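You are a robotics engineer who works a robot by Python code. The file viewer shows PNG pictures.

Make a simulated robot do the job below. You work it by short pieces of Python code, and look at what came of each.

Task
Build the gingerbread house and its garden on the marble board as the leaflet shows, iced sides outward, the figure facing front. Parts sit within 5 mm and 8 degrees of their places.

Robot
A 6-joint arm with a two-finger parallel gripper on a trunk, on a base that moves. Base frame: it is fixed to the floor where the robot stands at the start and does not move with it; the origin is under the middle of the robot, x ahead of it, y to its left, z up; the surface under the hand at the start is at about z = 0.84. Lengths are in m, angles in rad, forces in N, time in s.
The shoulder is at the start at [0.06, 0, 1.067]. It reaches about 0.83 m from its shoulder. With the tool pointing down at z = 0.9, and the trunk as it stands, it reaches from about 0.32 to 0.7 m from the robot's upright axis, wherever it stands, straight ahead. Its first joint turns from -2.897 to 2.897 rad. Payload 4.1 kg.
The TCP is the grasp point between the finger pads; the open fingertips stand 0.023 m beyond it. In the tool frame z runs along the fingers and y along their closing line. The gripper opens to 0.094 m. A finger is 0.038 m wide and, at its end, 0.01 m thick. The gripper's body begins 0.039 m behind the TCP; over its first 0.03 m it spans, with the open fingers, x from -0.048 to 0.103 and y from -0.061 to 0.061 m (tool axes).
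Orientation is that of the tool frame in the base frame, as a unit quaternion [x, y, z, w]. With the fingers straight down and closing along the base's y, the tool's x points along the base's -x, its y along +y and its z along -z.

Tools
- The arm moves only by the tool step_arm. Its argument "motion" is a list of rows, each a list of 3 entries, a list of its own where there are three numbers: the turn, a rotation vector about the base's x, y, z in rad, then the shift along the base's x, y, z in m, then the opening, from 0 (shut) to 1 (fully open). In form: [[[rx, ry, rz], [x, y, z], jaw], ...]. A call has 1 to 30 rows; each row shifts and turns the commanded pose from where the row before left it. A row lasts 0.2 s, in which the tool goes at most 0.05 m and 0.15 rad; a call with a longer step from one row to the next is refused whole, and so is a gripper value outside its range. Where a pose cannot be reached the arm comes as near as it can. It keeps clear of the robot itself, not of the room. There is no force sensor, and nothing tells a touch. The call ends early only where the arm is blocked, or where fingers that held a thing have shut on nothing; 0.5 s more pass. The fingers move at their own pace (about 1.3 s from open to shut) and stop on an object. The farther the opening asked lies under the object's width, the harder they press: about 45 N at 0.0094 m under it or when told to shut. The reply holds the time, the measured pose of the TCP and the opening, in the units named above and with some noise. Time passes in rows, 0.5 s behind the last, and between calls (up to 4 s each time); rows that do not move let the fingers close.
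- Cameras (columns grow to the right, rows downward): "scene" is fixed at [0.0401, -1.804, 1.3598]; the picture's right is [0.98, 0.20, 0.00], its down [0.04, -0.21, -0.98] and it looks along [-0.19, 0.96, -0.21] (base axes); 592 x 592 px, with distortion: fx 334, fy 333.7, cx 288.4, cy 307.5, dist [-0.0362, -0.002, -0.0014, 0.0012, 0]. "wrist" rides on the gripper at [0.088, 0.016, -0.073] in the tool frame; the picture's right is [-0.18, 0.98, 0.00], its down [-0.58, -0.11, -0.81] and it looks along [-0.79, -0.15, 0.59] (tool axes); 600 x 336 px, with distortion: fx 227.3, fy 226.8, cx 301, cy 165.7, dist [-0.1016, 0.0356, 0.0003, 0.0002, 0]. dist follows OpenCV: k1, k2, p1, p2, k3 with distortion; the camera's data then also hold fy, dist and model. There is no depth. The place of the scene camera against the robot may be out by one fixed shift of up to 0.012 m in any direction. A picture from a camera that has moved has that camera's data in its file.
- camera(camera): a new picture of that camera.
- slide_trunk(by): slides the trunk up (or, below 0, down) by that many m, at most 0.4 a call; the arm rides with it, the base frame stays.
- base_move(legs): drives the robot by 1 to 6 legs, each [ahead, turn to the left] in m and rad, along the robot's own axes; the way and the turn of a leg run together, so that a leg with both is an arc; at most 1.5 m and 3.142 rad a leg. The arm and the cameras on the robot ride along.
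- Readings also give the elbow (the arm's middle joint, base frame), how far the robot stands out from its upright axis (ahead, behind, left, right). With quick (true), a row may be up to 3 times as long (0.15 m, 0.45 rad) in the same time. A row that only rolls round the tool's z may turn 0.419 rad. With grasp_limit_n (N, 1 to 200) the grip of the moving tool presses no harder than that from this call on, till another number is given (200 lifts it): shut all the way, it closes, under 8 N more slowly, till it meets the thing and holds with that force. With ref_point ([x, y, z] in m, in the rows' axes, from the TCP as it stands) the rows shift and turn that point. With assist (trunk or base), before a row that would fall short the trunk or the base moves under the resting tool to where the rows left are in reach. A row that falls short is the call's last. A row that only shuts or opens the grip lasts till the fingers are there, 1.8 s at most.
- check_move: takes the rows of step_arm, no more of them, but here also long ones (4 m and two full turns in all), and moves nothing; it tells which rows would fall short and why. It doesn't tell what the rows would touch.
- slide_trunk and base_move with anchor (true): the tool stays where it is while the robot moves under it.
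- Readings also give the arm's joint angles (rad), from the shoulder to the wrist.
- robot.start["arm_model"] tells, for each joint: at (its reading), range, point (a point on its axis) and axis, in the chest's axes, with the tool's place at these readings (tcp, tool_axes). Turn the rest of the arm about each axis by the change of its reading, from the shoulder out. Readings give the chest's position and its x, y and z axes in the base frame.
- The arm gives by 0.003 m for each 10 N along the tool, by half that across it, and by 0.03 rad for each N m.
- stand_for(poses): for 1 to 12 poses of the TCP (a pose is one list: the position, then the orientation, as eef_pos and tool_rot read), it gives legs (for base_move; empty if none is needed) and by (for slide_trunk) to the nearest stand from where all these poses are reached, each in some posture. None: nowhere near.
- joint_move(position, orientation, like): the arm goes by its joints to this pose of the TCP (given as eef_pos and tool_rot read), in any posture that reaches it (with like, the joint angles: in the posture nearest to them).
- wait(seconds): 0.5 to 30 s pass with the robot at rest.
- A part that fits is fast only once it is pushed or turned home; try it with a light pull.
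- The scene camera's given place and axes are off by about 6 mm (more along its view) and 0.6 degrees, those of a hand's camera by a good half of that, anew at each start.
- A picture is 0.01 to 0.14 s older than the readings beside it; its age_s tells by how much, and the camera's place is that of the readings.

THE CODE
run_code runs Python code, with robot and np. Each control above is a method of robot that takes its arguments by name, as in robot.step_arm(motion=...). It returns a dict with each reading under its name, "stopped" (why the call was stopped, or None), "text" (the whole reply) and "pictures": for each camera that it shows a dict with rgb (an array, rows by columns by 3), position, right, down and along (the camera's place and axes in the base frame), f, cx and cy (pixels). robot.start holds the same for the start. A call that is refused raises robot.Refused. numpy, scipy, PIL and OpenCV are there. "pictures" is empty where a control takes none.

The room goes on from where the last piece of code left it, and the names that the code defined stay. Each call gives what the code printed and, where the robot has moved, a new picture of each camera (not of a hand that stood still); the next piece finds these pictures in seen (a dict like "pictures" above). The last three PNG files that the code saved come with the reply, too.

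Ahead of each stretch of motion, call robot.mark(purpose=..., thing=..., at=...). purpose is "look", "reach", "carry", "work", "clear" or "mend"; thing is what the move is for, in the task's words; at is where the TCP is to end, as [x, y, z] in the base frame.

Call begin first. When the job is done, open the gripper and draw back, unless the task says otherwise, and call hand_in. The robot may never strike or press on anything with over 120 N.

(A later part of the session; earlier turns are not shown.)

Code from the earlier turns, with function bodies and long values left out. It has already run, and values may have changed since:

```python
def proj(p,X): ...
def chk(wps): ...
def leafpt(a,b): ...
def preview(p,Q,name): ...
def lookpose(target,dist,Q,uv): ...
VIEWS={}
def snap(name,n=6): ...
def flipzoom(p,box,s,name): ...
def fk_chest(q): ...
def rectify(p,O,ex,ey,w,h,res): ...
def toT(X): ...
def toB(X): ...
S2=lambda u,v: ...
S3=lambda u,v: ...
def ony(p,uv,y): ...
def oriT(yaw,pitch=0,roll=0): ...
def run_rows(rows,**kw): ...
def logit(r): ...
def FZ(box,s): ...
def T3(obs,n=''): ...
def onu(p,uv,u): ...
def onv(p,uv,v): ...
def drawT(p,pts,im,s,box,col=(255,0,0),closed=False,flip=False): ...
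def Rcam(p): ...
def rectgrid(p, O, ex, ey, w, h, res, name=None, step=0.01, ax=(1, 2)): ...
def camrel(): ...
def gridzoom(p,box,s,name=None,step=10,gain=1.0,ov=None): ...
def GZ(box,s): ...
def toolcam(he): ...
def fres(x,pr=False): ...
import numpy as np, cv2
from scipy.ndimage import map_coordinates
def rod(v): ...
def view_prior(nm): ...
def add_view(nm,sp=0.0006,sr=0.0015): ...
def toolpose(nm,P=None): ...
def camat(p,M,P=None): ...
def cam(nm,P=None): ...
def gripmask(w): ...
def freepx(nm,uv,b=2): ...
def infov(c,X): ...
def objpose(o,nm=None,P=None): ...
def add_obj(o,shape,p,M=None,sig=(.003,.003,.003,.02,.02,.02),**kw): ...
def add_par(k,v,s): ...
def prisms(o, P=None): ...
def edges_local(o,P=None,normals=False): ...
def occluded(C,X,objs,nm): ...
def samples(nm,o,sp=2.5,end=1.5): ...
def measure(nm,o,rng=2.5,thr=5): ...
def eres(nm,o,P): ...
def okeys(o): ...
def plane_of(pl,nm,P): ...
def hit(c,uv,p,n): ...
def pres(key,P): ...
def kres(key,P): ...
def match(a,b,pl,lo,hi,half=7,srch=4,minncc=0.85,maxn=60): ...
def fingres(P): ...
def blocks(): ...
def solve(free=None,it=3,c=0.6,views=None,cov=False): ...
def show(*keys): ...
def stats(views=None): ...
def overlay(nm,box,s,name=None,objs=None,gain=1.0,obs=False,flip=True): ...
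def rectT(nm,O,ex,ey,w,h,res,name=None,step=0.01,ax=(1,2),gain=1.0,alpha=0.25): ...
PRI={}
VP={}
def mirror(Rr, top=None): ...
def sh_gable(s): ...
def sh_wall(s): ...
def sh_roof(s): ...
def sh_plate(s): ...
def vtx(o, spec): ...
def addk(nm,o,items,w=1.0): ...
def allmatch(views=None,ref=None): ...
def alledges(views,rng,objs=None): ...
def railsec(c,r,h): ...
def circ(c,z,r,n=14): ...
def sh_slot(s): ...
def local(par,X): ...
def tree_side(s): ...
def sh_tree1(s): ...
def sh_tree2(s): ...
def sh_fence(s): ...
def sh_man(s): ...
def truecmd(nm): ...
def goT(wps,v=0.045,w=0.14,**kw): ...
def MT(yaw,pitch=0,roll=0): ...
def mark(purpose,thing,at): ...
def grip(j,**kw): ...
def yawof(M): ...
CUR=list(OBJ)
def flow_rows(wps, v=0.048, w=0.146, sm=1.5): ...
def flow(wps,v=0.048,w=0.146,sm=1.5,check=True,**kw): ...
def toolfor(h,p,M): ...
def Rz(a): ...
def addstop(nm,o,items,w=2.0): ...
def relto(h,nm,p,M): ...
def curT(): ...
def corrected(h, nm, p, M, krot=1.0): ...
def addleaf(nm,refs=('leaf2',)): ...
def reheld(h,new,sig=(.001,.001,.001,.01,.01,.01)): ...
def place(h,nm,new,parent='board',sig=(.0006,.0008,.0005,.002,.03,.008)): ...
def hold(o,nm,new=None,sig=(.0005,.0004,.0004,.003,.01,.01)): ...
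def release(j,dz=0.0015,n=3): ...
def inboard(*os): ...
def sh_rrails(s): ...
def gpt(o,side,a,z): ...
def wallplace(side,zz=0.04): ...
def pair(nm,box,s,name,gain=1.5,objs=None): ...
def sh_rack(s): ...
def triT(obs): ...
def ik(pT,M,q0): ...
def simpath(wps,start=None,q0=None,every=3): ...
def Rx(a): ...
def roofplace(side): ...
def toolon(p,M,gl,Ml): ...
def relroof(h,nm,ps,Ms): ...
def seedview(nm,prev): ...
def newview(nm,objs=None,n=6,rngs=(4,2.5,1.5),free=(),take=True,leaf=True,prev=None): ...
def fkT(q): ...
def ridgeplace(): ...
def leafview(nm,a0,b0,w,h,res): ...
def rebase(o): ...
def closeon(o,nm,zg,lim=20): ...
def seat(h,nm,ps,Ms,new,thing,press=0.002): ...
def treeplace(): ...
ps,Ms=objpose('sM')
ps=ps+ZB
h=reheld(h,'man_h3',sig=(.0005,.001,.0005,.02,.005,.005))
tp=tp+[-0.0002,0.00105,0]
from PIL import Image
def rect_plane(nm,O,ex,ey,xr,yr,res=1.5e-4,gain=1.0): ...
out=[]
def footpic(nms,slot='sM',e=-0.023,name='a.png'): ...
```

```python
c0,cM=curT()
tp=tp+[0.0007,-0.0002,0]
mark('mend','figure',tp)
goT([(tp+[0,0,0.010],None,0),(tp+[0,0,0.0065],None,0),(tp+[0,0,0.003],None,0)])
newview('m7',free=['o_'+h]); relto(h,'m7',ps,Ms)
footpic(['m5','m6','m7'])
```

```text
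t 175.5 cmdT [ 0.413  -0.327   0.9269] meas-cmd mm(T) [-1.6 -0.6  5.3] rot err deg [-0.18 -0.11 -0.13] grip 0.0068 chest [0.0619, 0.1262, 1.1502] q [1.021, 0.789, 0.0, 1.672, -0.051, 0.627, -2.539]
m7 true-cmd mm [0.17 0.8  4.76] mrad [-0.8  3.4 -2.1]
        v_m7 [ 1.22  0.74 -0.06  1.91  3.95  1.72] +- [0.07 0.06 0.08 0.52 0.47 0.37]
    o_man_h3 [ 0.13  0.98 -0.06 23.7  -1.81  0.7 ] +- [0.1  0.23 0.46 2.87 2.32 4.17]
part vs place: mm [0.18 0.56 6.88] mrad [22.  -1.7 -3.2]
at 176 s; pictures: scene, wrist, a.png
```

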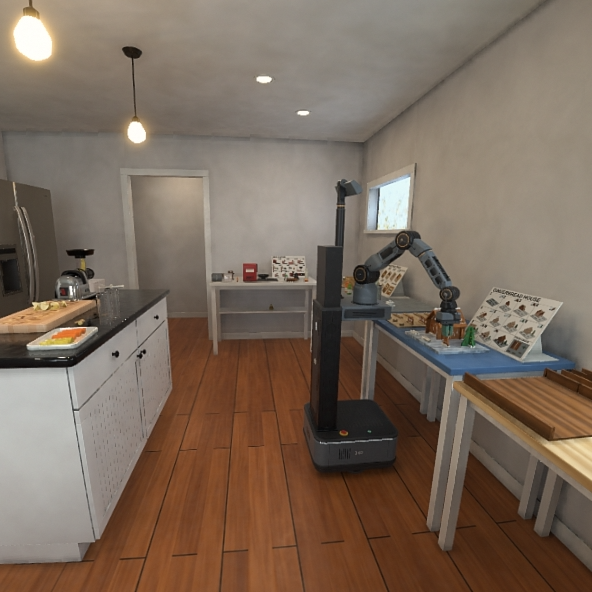

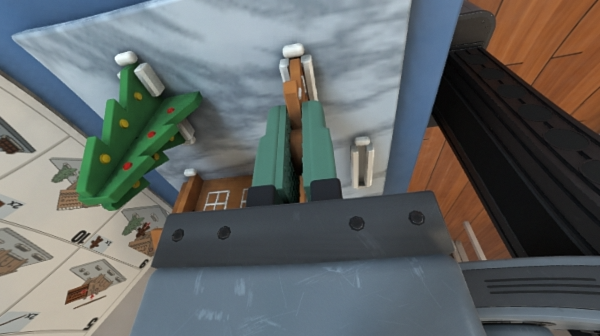

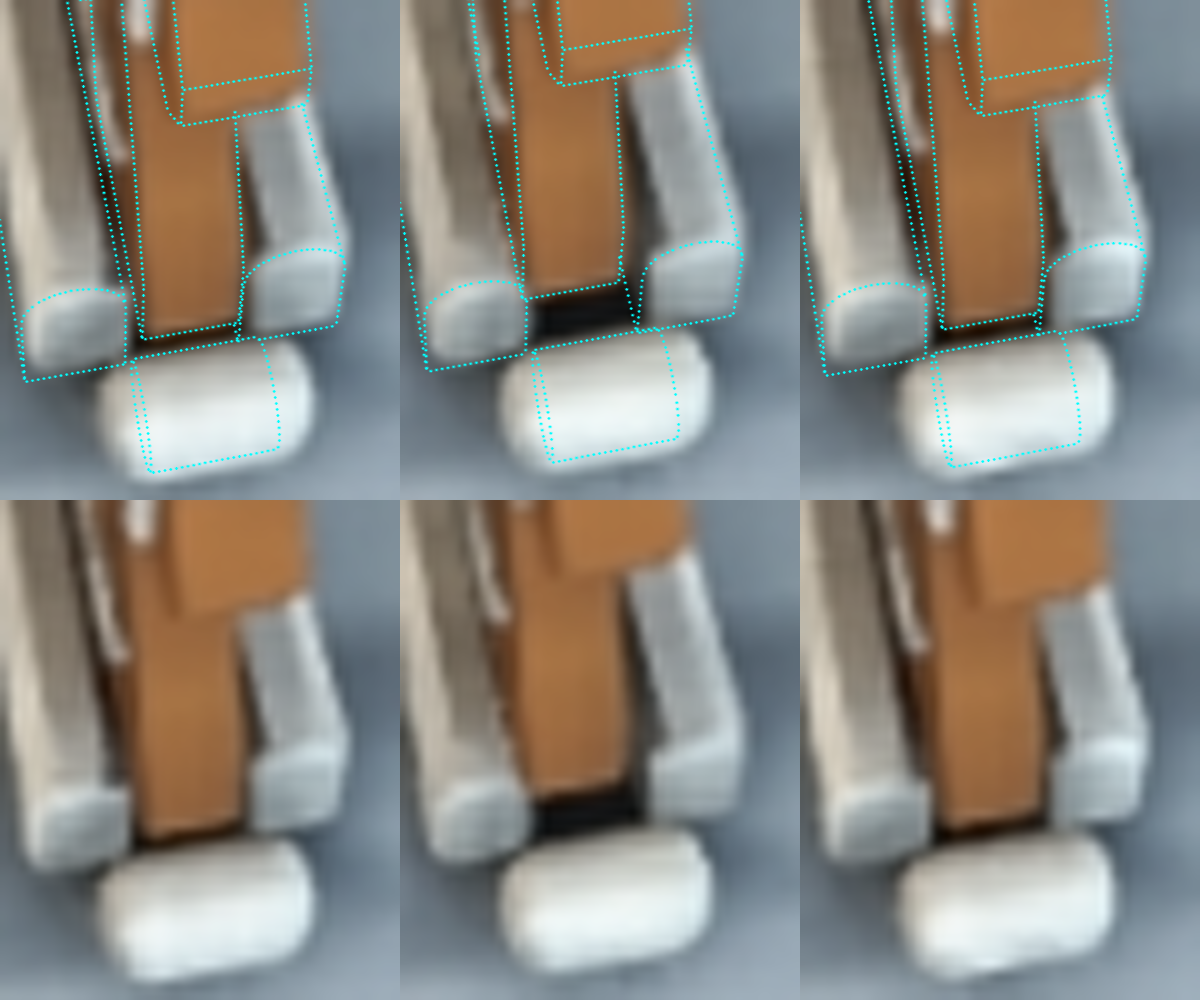

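```python
p,M=objpose('sM')
out=[]
nms=[]
for nm in VIEWS:
    if nm not in VP: continue
    c=cam(nm); X=(p+M@[0,0.0,0.007])[None]
    uv=proj(c,X)
    if infov(c,X)[0] and 0<uv[0,0]<600 and 0<uv[0,1]<336 and not nm.startswith('m'):
        print(nm,np.round(uv[0]),freepx(nm,uv)[0],np.round((c['position']-p)@M,3))
def crop(nm,X,hw,s,flip=True):
    c=cam(nm); uv=proj(c,np.array(X)[None])[0]
    A=np.array([[1/s,0,uv[0]-hw],[0,1/s,uv[1]-hw]])
    im=cv2.warpAffine(c['rgb'].astype(np.float32),A,(int(2*hw*s),)*2,flags=cv2.INTER_CUBIC|cv2.WARP_INVERSE_MAP)
    im=np.clip(im,0,255).astype(np.uint8)
    return im[::-1,::-1] if flip else im
X=p+M@[0,0,0.007]
Image.fromarray(np.vstack([np.hstack([crop(n,X,25,10) for n in ['w0','gB5','gB7']]),np.hstack([crop('gF4',X,25,10),crop('t1b',X,50,5),crop('m2',X,50,5)])])).save('a.png')
```

```text
w0 [249.  57.] True [-0.124  0.158  0.358]
gB5 [229. 155.] True [0.16  0.252 0.231]
gB6 [228. 169.] True [0.157 0.254 0.203]
gB7 [228. 169.] True [0.157 0.254 0.203]
gB8 [228. 169.] False [0.157 0.254 0.203]
gF1 [254. 256.] False [0.283 0.714 0.195]
gF2 [293. 148.] False [0.056 0.254 0.23 ]
gF3 [292. 161.] False [0.057 0.254 0.203]
gF4 [292. 161.] True [0.057 0.254 0.203]
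wB1 [323. 269.] False [0.061 0.718 0.146]
rB1 [275. 265.] False [0.208 0.714 0.167]
rB2 [275. 266.] False [0.209 0.714 0.166]
ri1 [348. 264.] False [0.003 0.543 0.122]
ri2 [350. 274.] False [-0.002  0.543  0.1  ]
ri3 [351. 274.] False [-0.002  0.544  0.1  ]
t1a [228. 256.] False [0.285 0.538 0.153]
t1ag [228. 256.] False [0.283 0.539 0.152]
t1b [172.  79.] True [0.131 0.088 0.184]
t1bs [162.  96.] True [0.132 0.088 0.16 ]
t1br [162.  96.] True [0.132 0.088 0.16 ]
t2a [196. 257.] False [0.357 0.513 0.144]
t2ag [196. 257.] False [0.357 0.514 0.144]
at 176 s; pictures: a.png
```

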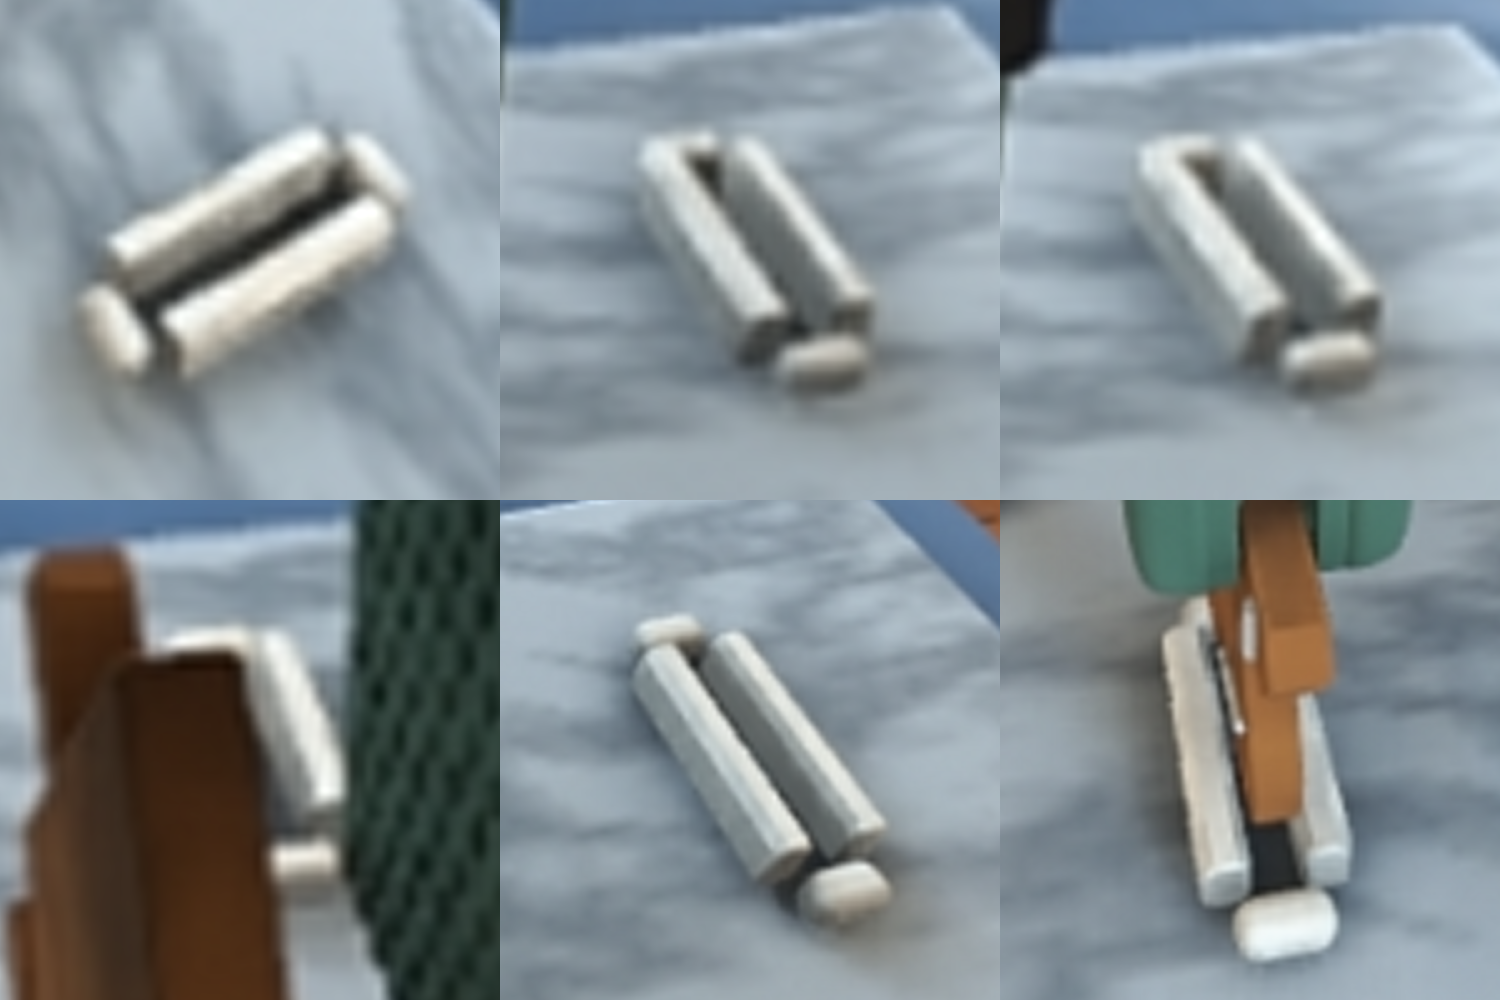

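```python
def capsule_outline(c,A,B,r):
    n=300; i=np.arange(n)+.5; ph=np.arccos(1-2*i/n); th=np.pi*(1+5**.5)*i
    Sph=np.c_[np.cos(th)*np.sin(ph),np.sin(th)*np.sin(ph),np.cos(ph)]
    uv=proj(c,np.vstack([A+r*Sph,B+r*Sph])).astype(np.float32)
    return cv2.convexHull(uv)[:,0]
def beadcrop(nm,slot,sg,hyps,size=300,mm=0.014,gam=0.8):
    p,M=objpose(slot); c=cam(nm); e,z,r,hl=hyps[0]
    X=p+M@[0,sg*e,z]; uv=proj(c,X[None])[0]
    o=capsule_outline(c,X,X,mm); hw=np.abs(o-uv).max(); s=size/2/hw
    A=np.array([[1/s,0,uv[0]-hw],[0,1/s,uv[1]-hw]])
    im=cv2.warpAffine(c['rgb'].astype(np.float32),A,(size,size),flags=cv2.INTER_CUBIC|cv2.WARP_INVERSE_MAP)
    im=(255*np.clip(im/255,0,1)**gam).astype(np.uint8); raw=im.copy()
    for (e,z,r,hl),col in zip(hyps,[(255,0,0),(0,160,0)]):
        o=capsule_outline(c,p+M@[-hl,sg*e,z],p+M@[hl,sg*e,z],r)
        cv2.polylines(im,[np.round((o-uv+hw)*s).astype(np.int32)],True,col,1)
    return np.vstack([im[::-1,::-1],raw[::-1,::-1]])
HM=[(0.0266,0.0069,0.0035,0.004),(0.0256,0.0046,0.004,0.004)]
HT=[(0.0408,0.0069,0.0035,0.004),(0.0400,0.0046,0.004,0.004)]
row1=np.hstack([beadcrop(n,'sM',1,HM) for n in ['w0','gB7','t1b','t1br','m2']])
row2=np.hstack([beadcrop(n,'sM',-1,HM) for n in ['w0','t1b','t1br','m2']]+[beadcrop('m7','sT',-1,HT)])
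Image.fromarray(np.vstack([row1,row2])).save('a.png')
```

```text
at 176 s; pictures: a.png
```

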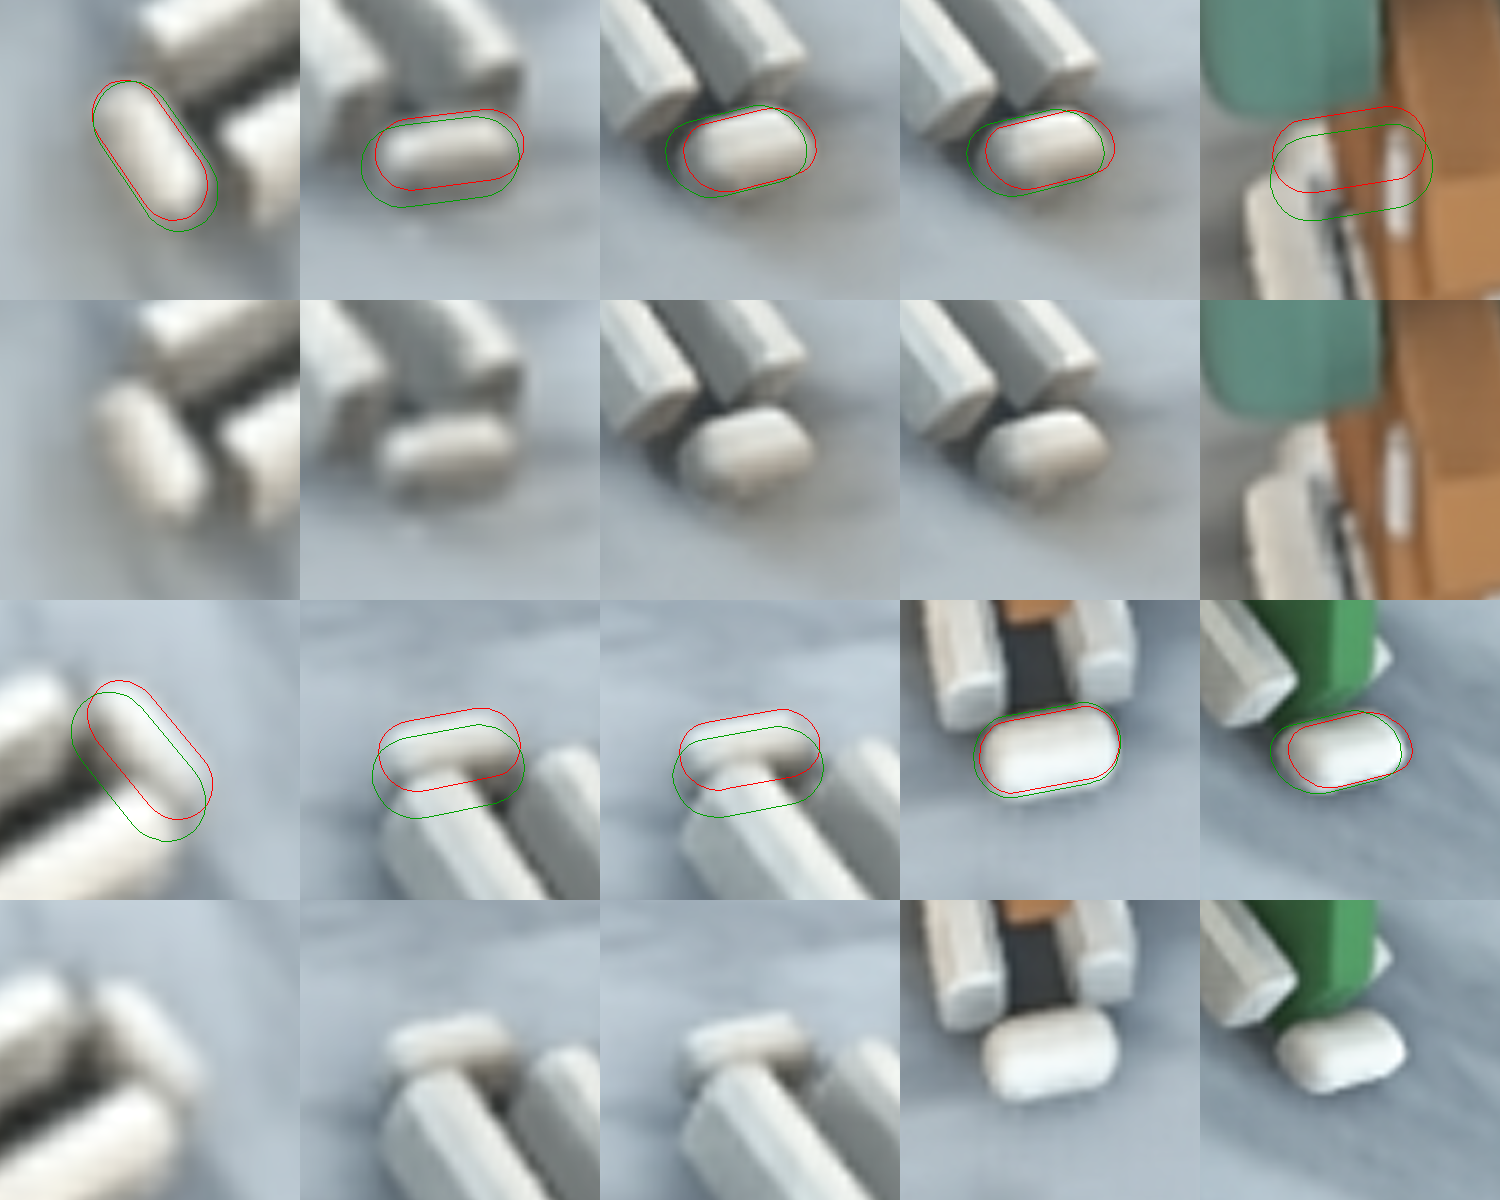

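```python
tp=tp+[0,-0.001,0]
mark('mend','figure',tp)
goT([(tp+[0,0,0.003],None,0),(tp+[0,-0.0012,0.003],None,0)])
newview('m8',free=['o_'+h]); relto(h,'m8',ps,Ms)
footpic(['m5','m7','m8'])
```

```text
t 176.2 cmdT [ 0.413  -0.3292  0.9269] meas-cmd mm(T) [-1.2 -0.3  5.9] rot err deg [ 0.01  0.03 -0.14] grip 0.0068 chest [0.0621, 0.126, 1.1499] q [1.023, 0.791, 0.0, 1.665, -0.049, 0.634, -2.543]
m8 true-cmd mm [0.25 1.7  4.88] mrad [ 2.4  4.5 -1.7]
        v_m8 [ 1.13  1.02 -0.28  1.12  3.06  1.32] +- [0.07 0.06 0.08 0.52 0.46 0.36]
    o_man_h3 [ 0.11  0.97 -0.09 23.38 -1.26  0.79] +- [0.09 0.23 0.45 2.81 2.2  4.09]
part vs place: mm [ 0.16 -0.51  6.97] mrad [25.  -0.1 -2.6]
at 176 s; pictures: scene, wrist, a.png
```

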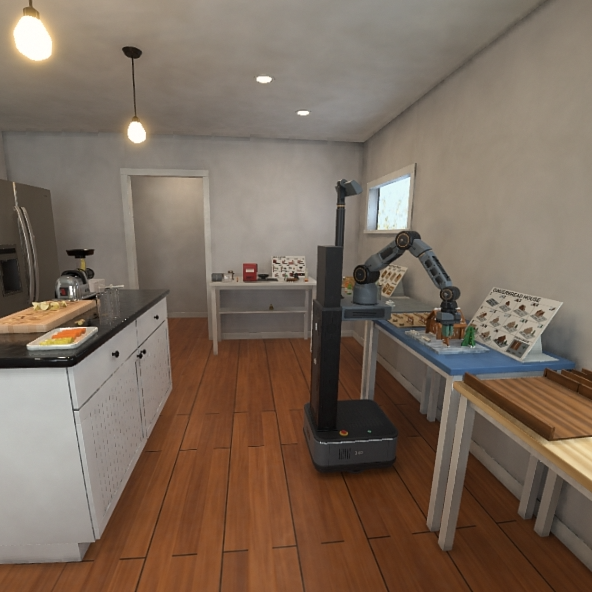

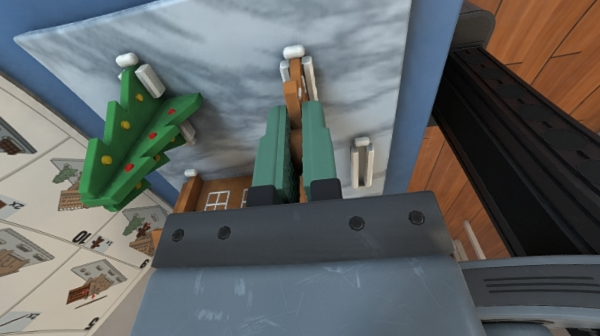

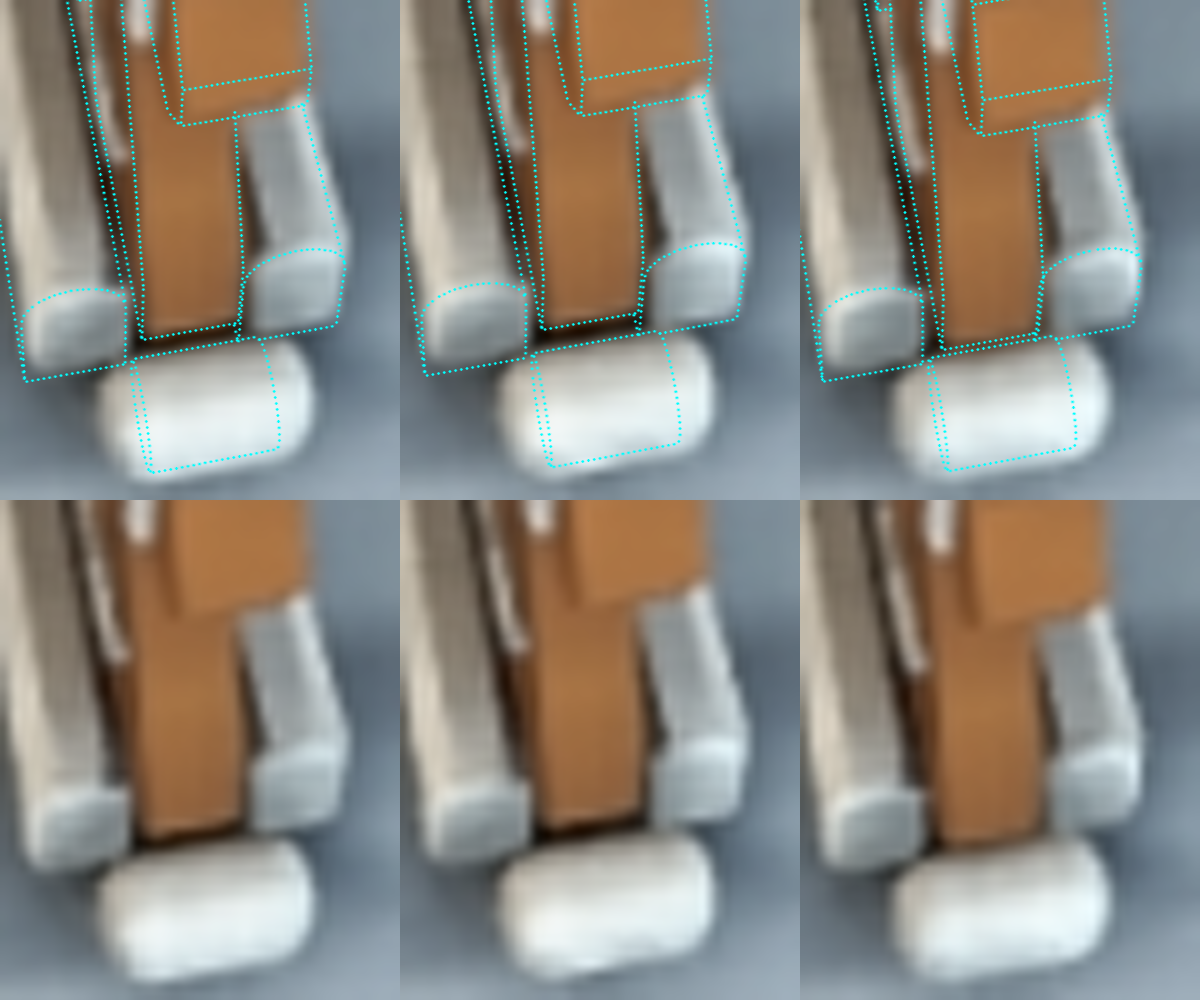

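```python
mark('work','figure',tp)
goT([(tp+[0,0.0003,0.003],None,0),(tp+[0,0.0003,0.0005],None,0),(tp+[0,0.0003,-0.002],None,0)],grasp_limit_n=35)
newview('m9',free=['o_'+h]); relto(h,'m9',ps,Ms)
footpic(['m7','m8','m9'])
```

```text
t 177.0 cmdT [ 0.413  -0.3277  0.9219] meas-cmd mm(T) [-1.2 -1.3 10.5] rot err deg [-0.59 -0.12 -0.13] grip 0.0066 chest [0.0614, 0.1268, 1.151] q [1.019, 0.791, 0.0, 1.67, -0.058, 0.62, -2.532]
m9 true-cmd mm [0.24 0.77 9.58] mrad [-8.5  3.2 -2.1]
        v_m9 [ 1.17  0.93 -0.95  0.76  3.58  1.  ] +- [0.07 0.06 0.08 0.52 0.46 0.36]
    o_man_h3 [ 0.08  0.95 -0.1  22.9  -1.07  1.14] +- [0.09 0.23 0.45 2.78 2.11 4.01]
part vs place: mm [ 0.21 -0.72  6.67] mrad [13.5 -1.2 -2.7]
at 177 s; pictures: scene, wrist, a.png
```

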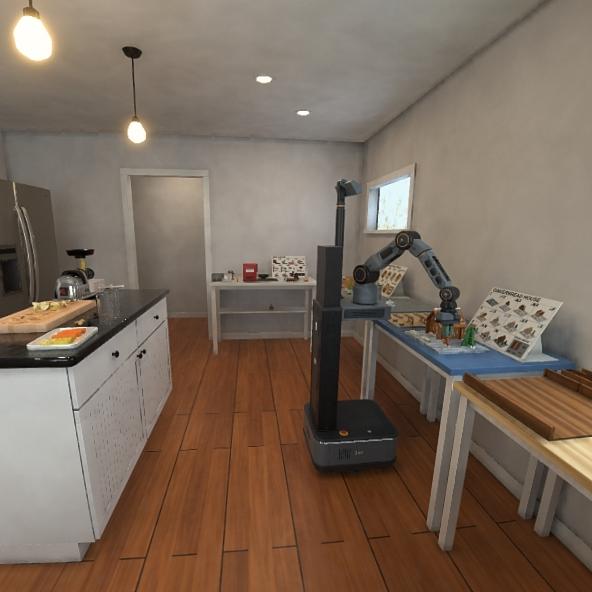

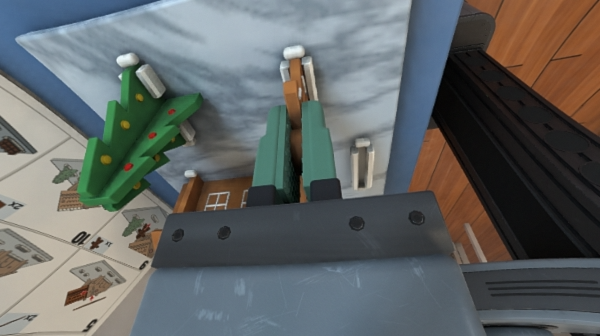

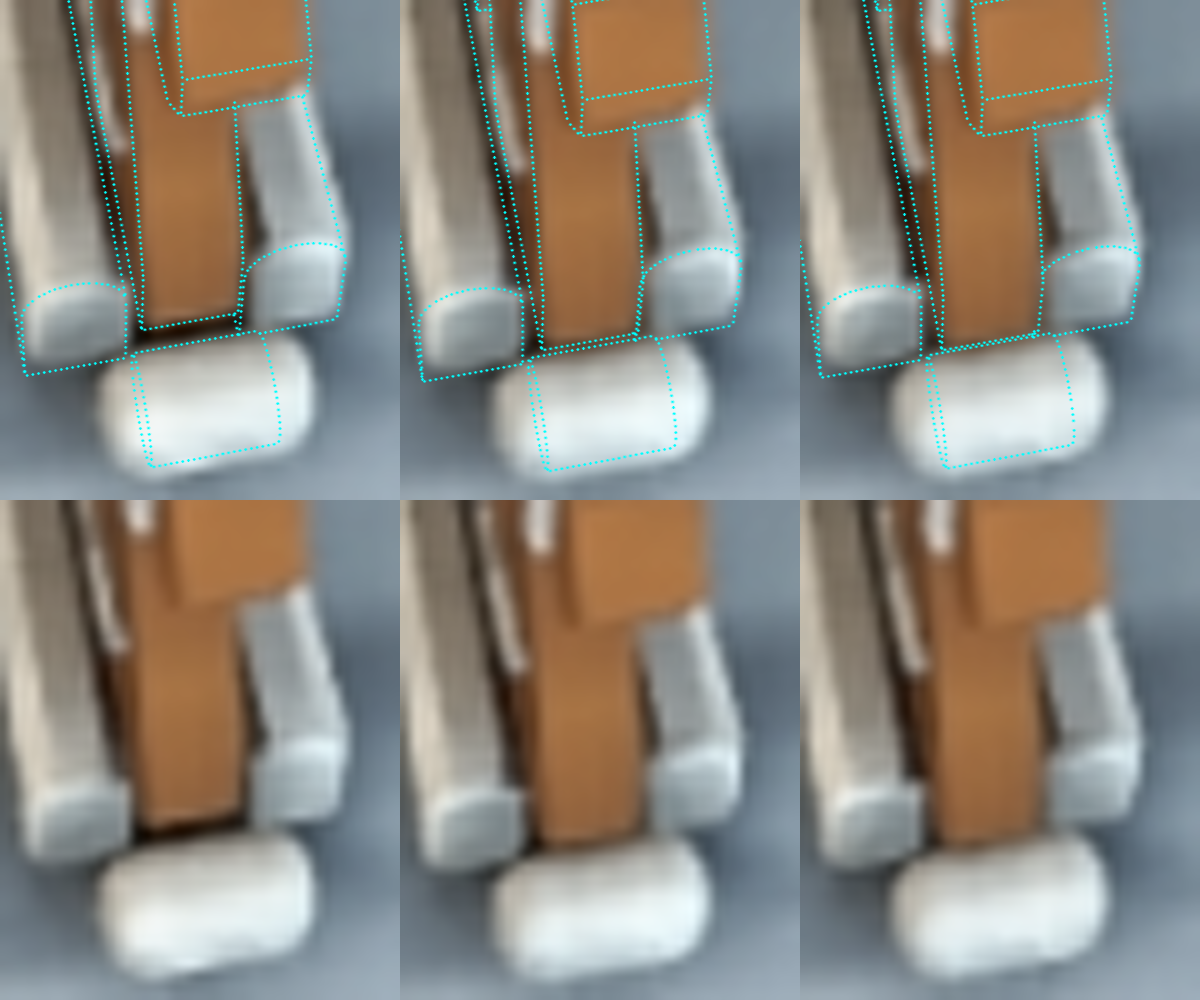

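```python
mark('mend','figure',tp)
goT([(tp+[0,0.0005,0.005],None,0),(tp+[-0.001,0.0005,0.005],None,0),(tp+[-0.002,0.0005,0.0045],None,0)])
newview('m10',free=['o_'+h]); relto(h,'m10',ps,Ms)
footpic(['m7','m9','m10'])
```

```text
t 177.8 cmdT [ 0.411  -0.3275  0.9284] meas-cmd mm(T) [0.5 0.  1.9] rot err deg [-0.3  -0.33 -0.13] grip 0.0066 chest [0.0619, 0.1269, 1.1514] q [1.023, 0.785, 0.0, 1.676, -0.049, 0.62, -2.545]
m10 true-cmd mm [1.91 0.47 3.17] mrad [-4.1  0.3 -0.5]
       v_m10 [ 0.9  -0.03  0.94  1.1   4.37  1.05] +- [0.07 0.06 0.08 0.53 0.48 0.37]
    o_man_h3 [ 0.07  0.92 -0.11 22.32 -1.05  1.24] +- [0.08 0.23 0.44 2.8  2.04 3.94]
part vs place: mm [ 0.07 -0.54  6.75] mrad [17.4 -4.  -1. ]
at 178 s; pictures: scene, wrist, a.png
```

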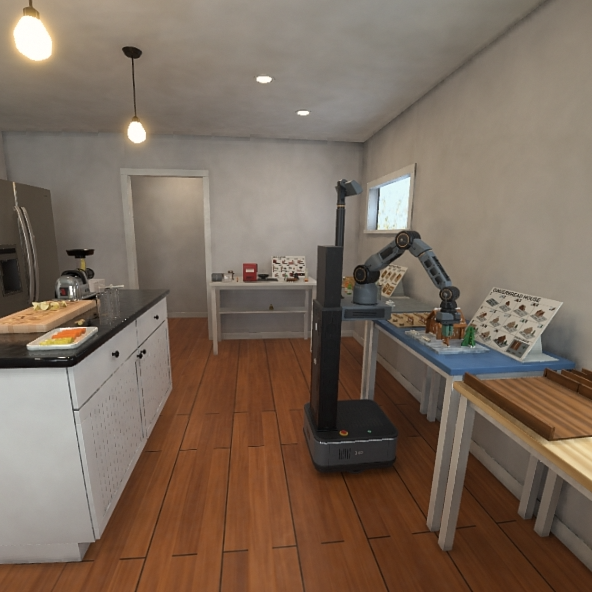

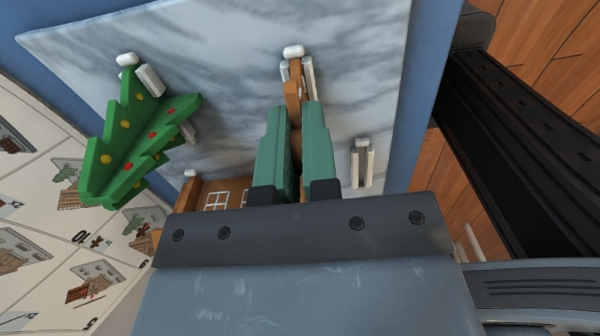

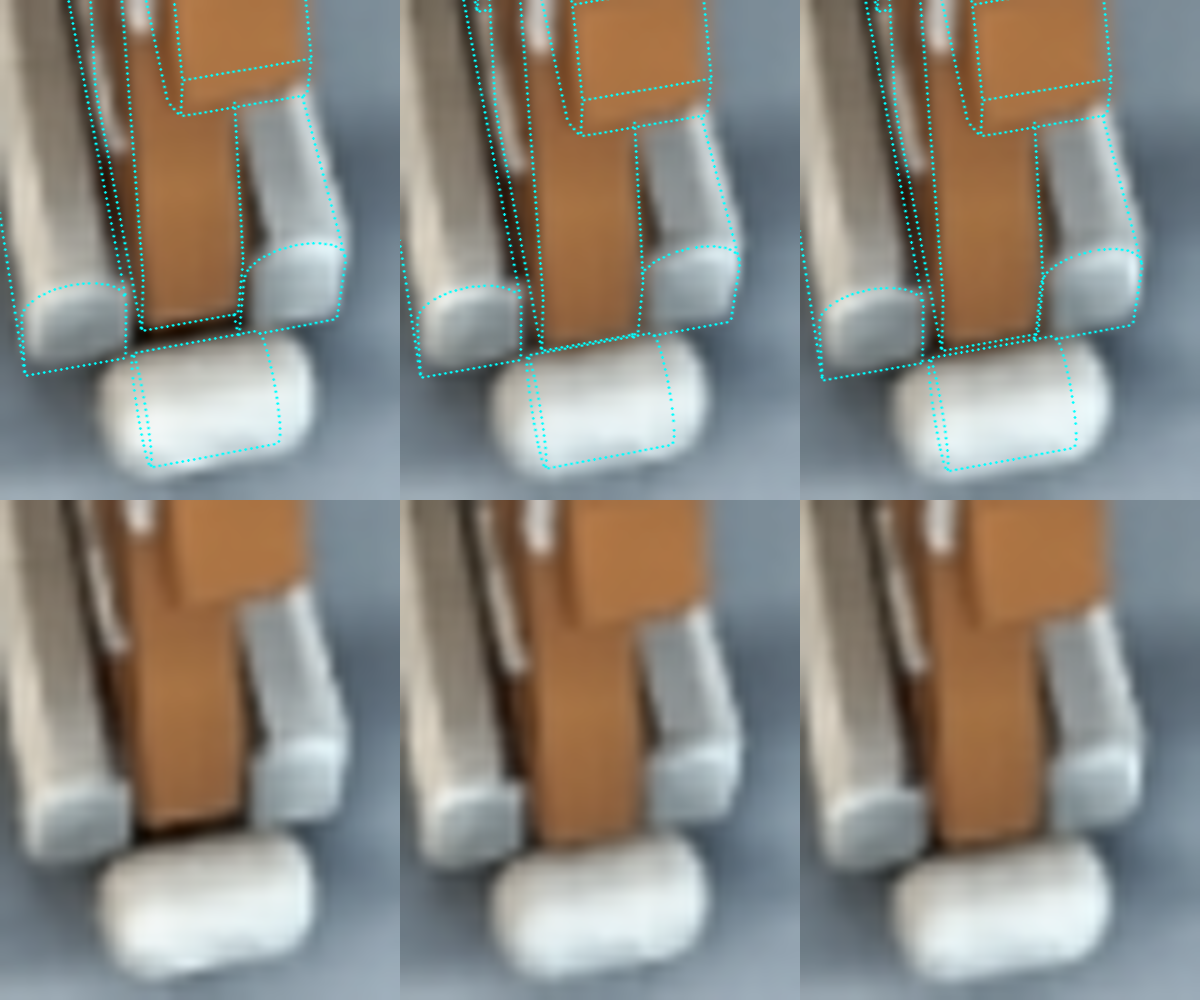

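```python
def rawcrop(nm,box,s,gam=0.8,flip=True):
    im=VIEWS[nm]['rgb'].astype(np.float32)[box[1]:box[3],box[0]:box[2]]
    im=cv2.resize(im,None,fx=s,fy=s,interpolation=cv2.INTER_CUBIC)
    im=(255*np.clip(im/255,0,1)**gam).astype(np.uint8)
    return im[::-1,::-1] if flip else im
Image.fromarray(np.hstack([rawcrop(n,(272,35,328,205),6) for n in ['m1','m1g','m2','m2s','m10']])).save('a.png')
```

```text
at 178 s; pictures: a.png
```

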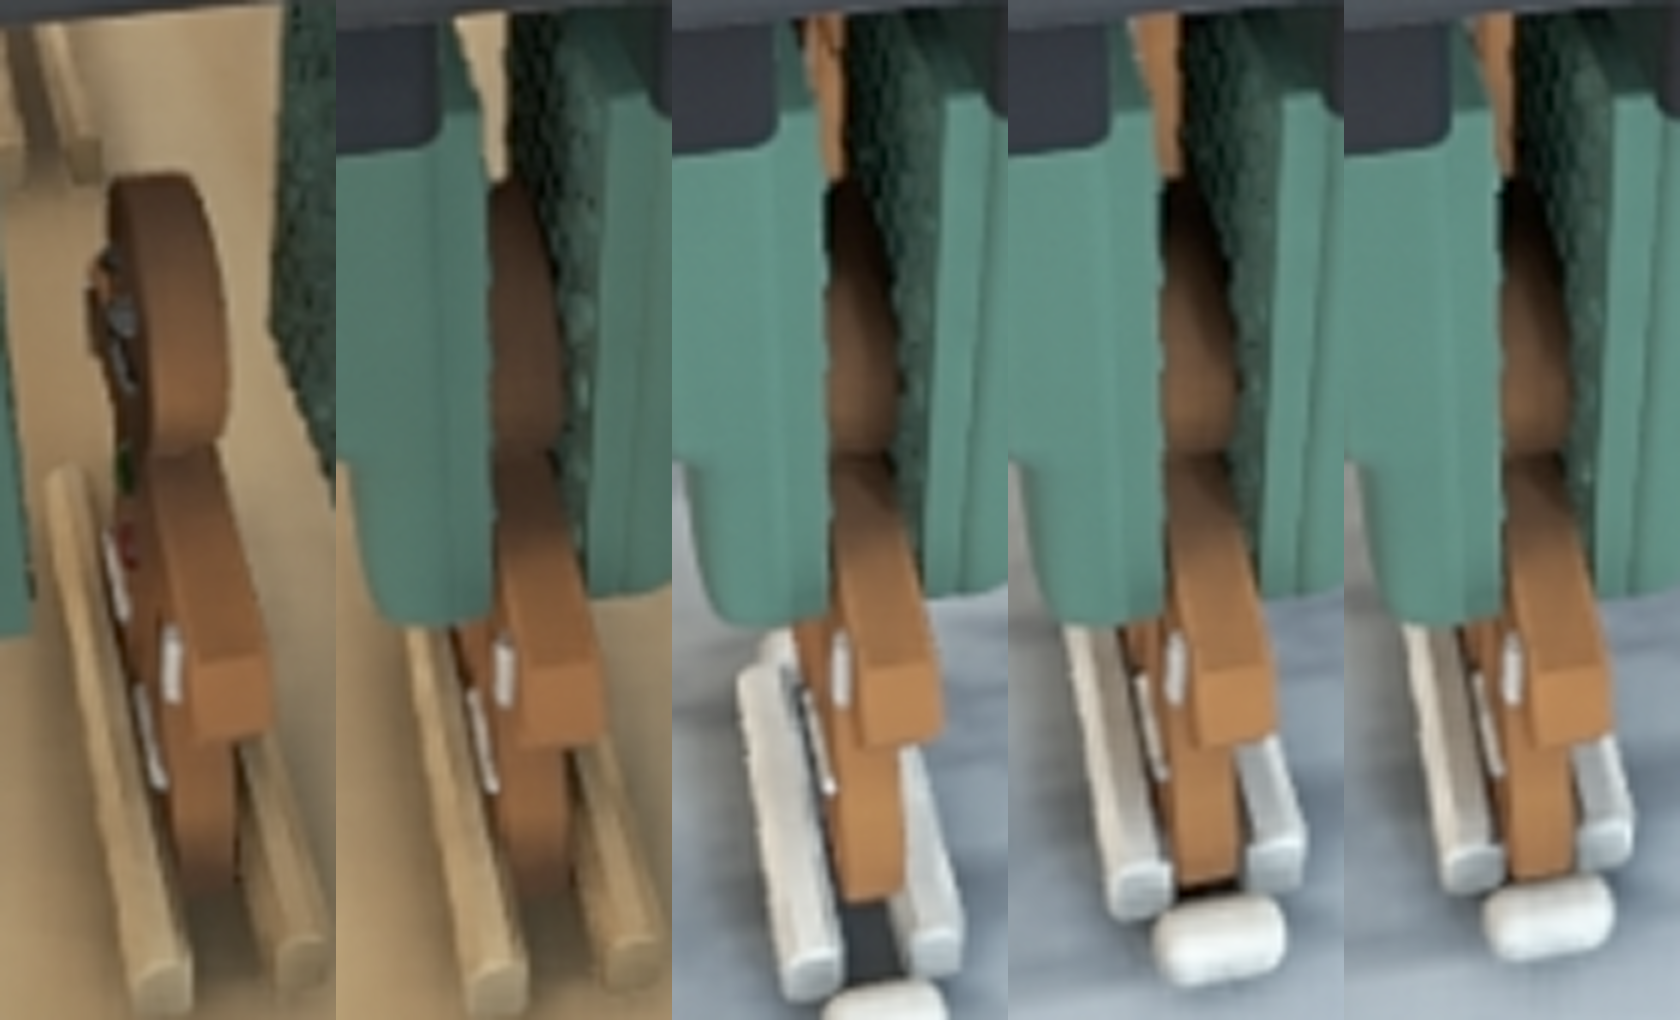

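```python
mark('mend','figure',tp+[0,0.0025,0])
goT([(tp+[0,0.0015,0.0045],None,0),(tp+[0,0.0028,0.0045],None,0),(tp+[0,0.004,0.0045],None,0)])
newview('m11',free=['o_'+h]); relto(h,'m11',ps,Ms)
footpic(['m7','m10','m11'])
```

```text
t 178.6 cmdT [ 0.413  -0.324   0.9284] meas-cmd mm(T) [-0.8 -1.4  0.5] rot err deg [-0.24 -0.01 -0.04] grip 0.0066 chest [0.062, 0.126, 1.1519] q [1.018, 0.784, 0.0, 1.684, -0.054, 0.614, -2.534]
m11 true-cmd mm [ 0.32 -0.52  1.3 ] mrad [-3.   3.7 -1.4]
       v_m11 [0.83 0.4  0.49 0.46 3.53 0.94] +- [0.07 0.06 0.08 0.52 0.49 0.38]
    o_man_h3 [ 0.07  0.95 -0.14 22.55 -1.08  1.62] +- [0.08 0.22 0.44 2.58 1.97 3.89]
part vs place: mm [0.25 2.07 4.84] mrad [18.7 -0.7 -1.6]
at 179 s; pictures: scene, wrist, a.png
```

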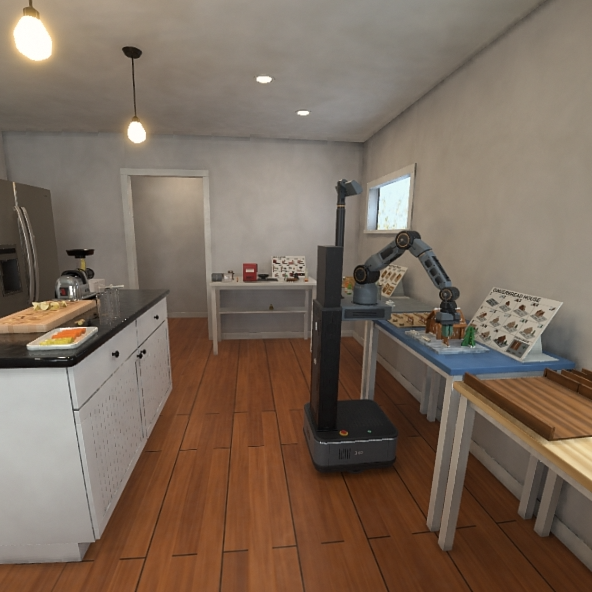

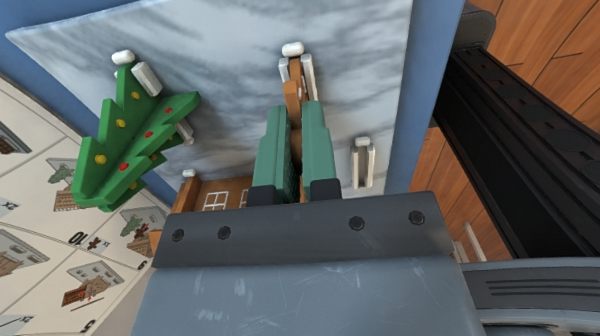

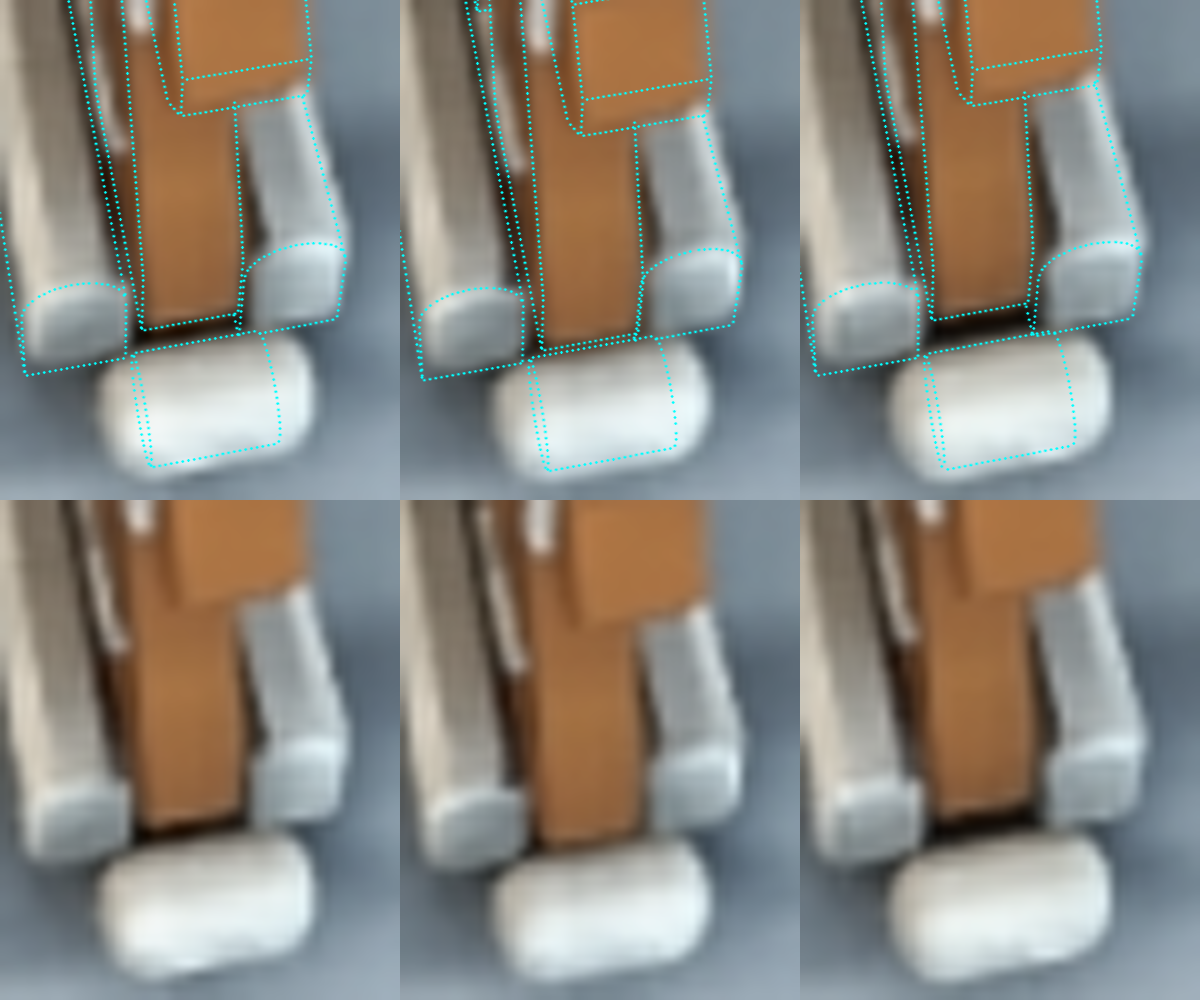

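```python
tp=tp+[0,0.0028,0]
mark('carry','figure',tp)
goT([(tp+[0,0,0.002],None,0),(tp+[0,0,-0.0015],None,0)],grasp_limit_n=20)
newview('m12',free=['o_'+h]); relto(h,'m12',ps,Ms)
footpic(['m10','m11','m12'])
```

```text
t 179.3 cmdT [ 0.413  -0.3252  0.9224] meas-cmd mm(T) [-0.1  0.1  1.2] rot err deg [ 0.01  0.03 -0.05] grip 0.0066 chest [0.0618, 0.1262, 1.152] q [1.019, 0.799, 0.0, 1.677, -0.052, 0.609, -2.536]
m12 true-cmd mm [0.35 0.46 1.93] mrad [ 0.4  4.5 -1.6]
       v_m12 [ 0.75 -0.03  0.71  0.22  3.32  0.47] +- [0.07 0.06 0.07 0.52 0.49 0.39]
    o_man_h3 [ 0.08  0.97 -0.17 22.47 -1.24  1.69] +- [0.08 0.22 0.43 2.56 1.9  3.82]
part vs place: mm [ 0.24  2.1  -0.56] mrad [22.  -0.1 -1.7]
at 179 s; pictures: scene, wrist, a.png
```

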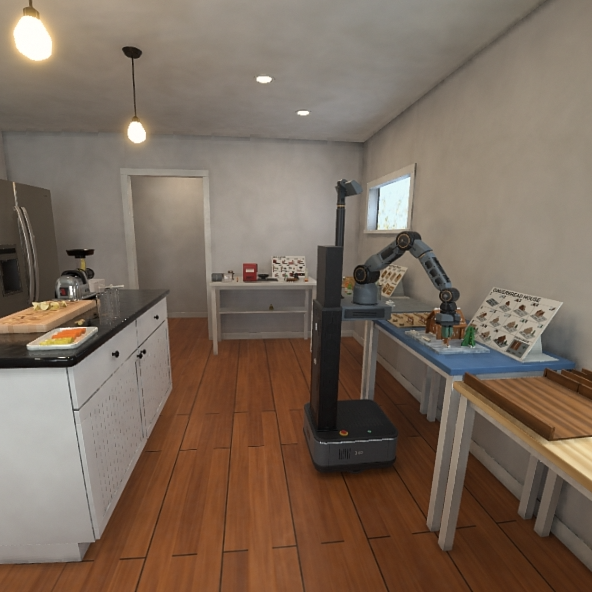

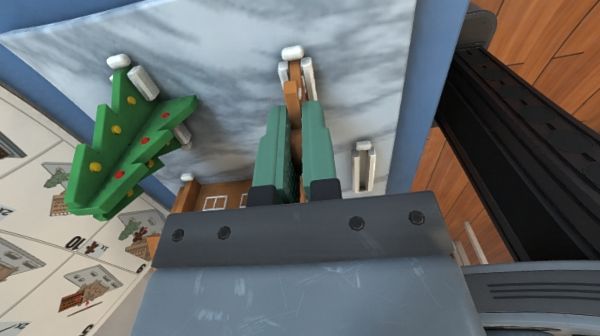

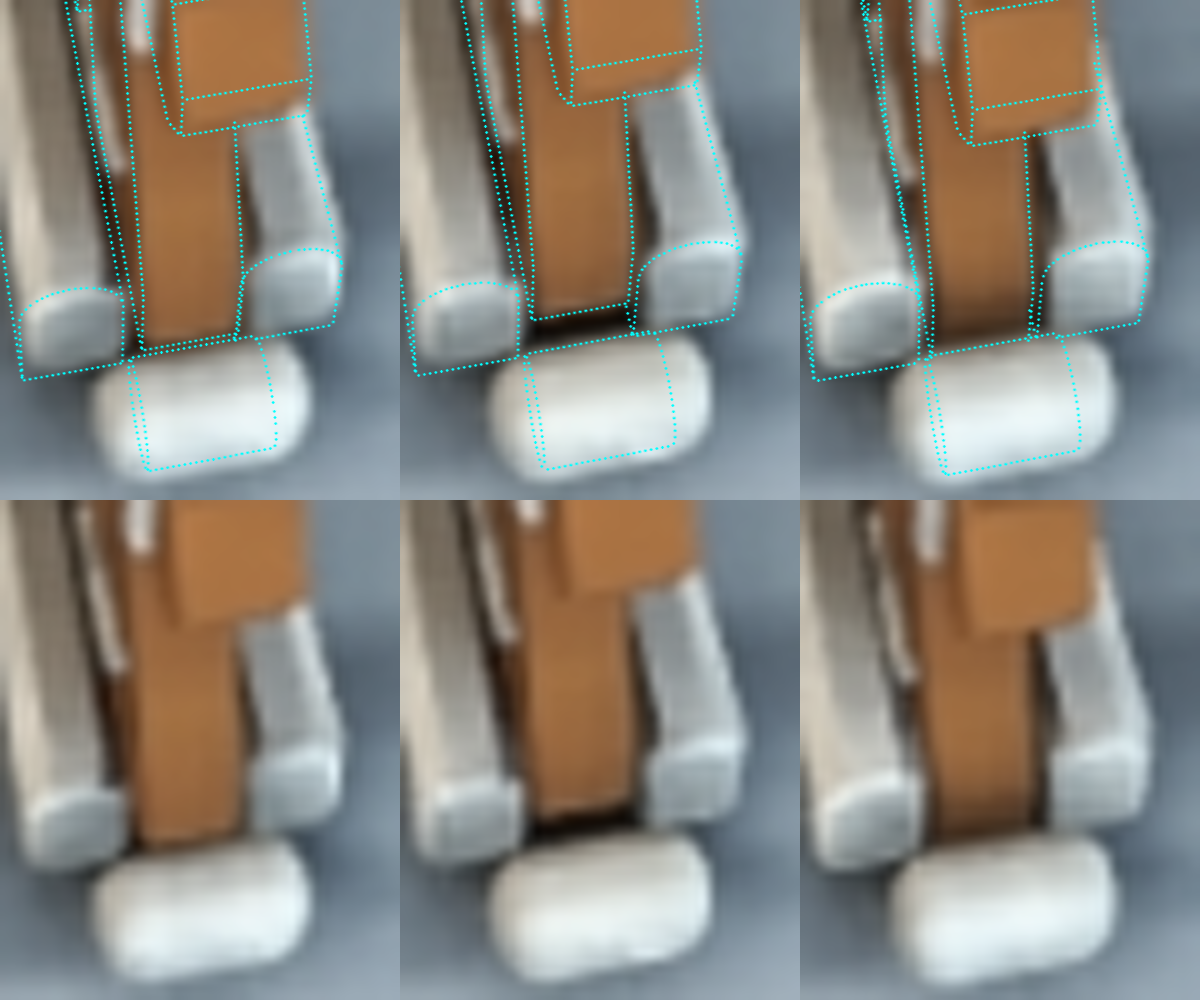

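```python
place(h,'m12','MAN'); p0=toolpose('m12')[0]
mark('clear','figure',p0+[0,0,.08])
release(0.3,dz=0.001)
PRI['o_MAN']=(np.zeros(6),np.array([.001,.002,.001,.04,.02,.02]))
newview('m13',free=['o_MAN']); inboard('MAN','sM')
pair('m13',(262,35,338,185),6,'a.png')
p,M=objpose('fenA'); print(p,yawof(M)); print(CUR)
```

```text
t 180.0 cmdT [ 0.413  -0.3252  0.9234] meas-cmd mm(T) [ 0.3  0.5 -0.7] rot err deg [ 0.01  0.03 -0.05] grip 0.0285 chest [0.0619, 0.1262, 1.1519] q [1.018, 0.798, 0.0, 1.682, -0.054, 0.607, -2.532]
m13 true-cmd mm [0.51 1.83 0.72] mrad [-0.6  4.7 -1.3]
       v_m13 [0.61 0.77 0.47 0.02 3.44 0.13] +- [0.07 0.06 0.07 0.51 0.49 0.39]
       o_MAN [-0.19 -1.51  1.07 -8.79  3.27  3.44] +- [ 0.15  0.73  0.44 11.59  2.4   3.51]
MAN [-54.92 -99.41   1.28] [13.2  3.4  1.8]
sM [-54.94 -99.98   0.  ] [0. 0. 0.]
[0.4623 0.1166 0.8476] -0.7660194321780953
['board', 'rack', 'leaf', 'sB', 'sF', 'sT', 'sM', 'sR', 'fenA', 'fenB', 'sL', 'GB', 'GF', 'rrails', 'WR', 'WL', 'RR', 'RL', 'RIDGE', 'T1', 'T2', 'MAN']
at 180 s; pictures: scene, wrist, a.png
```

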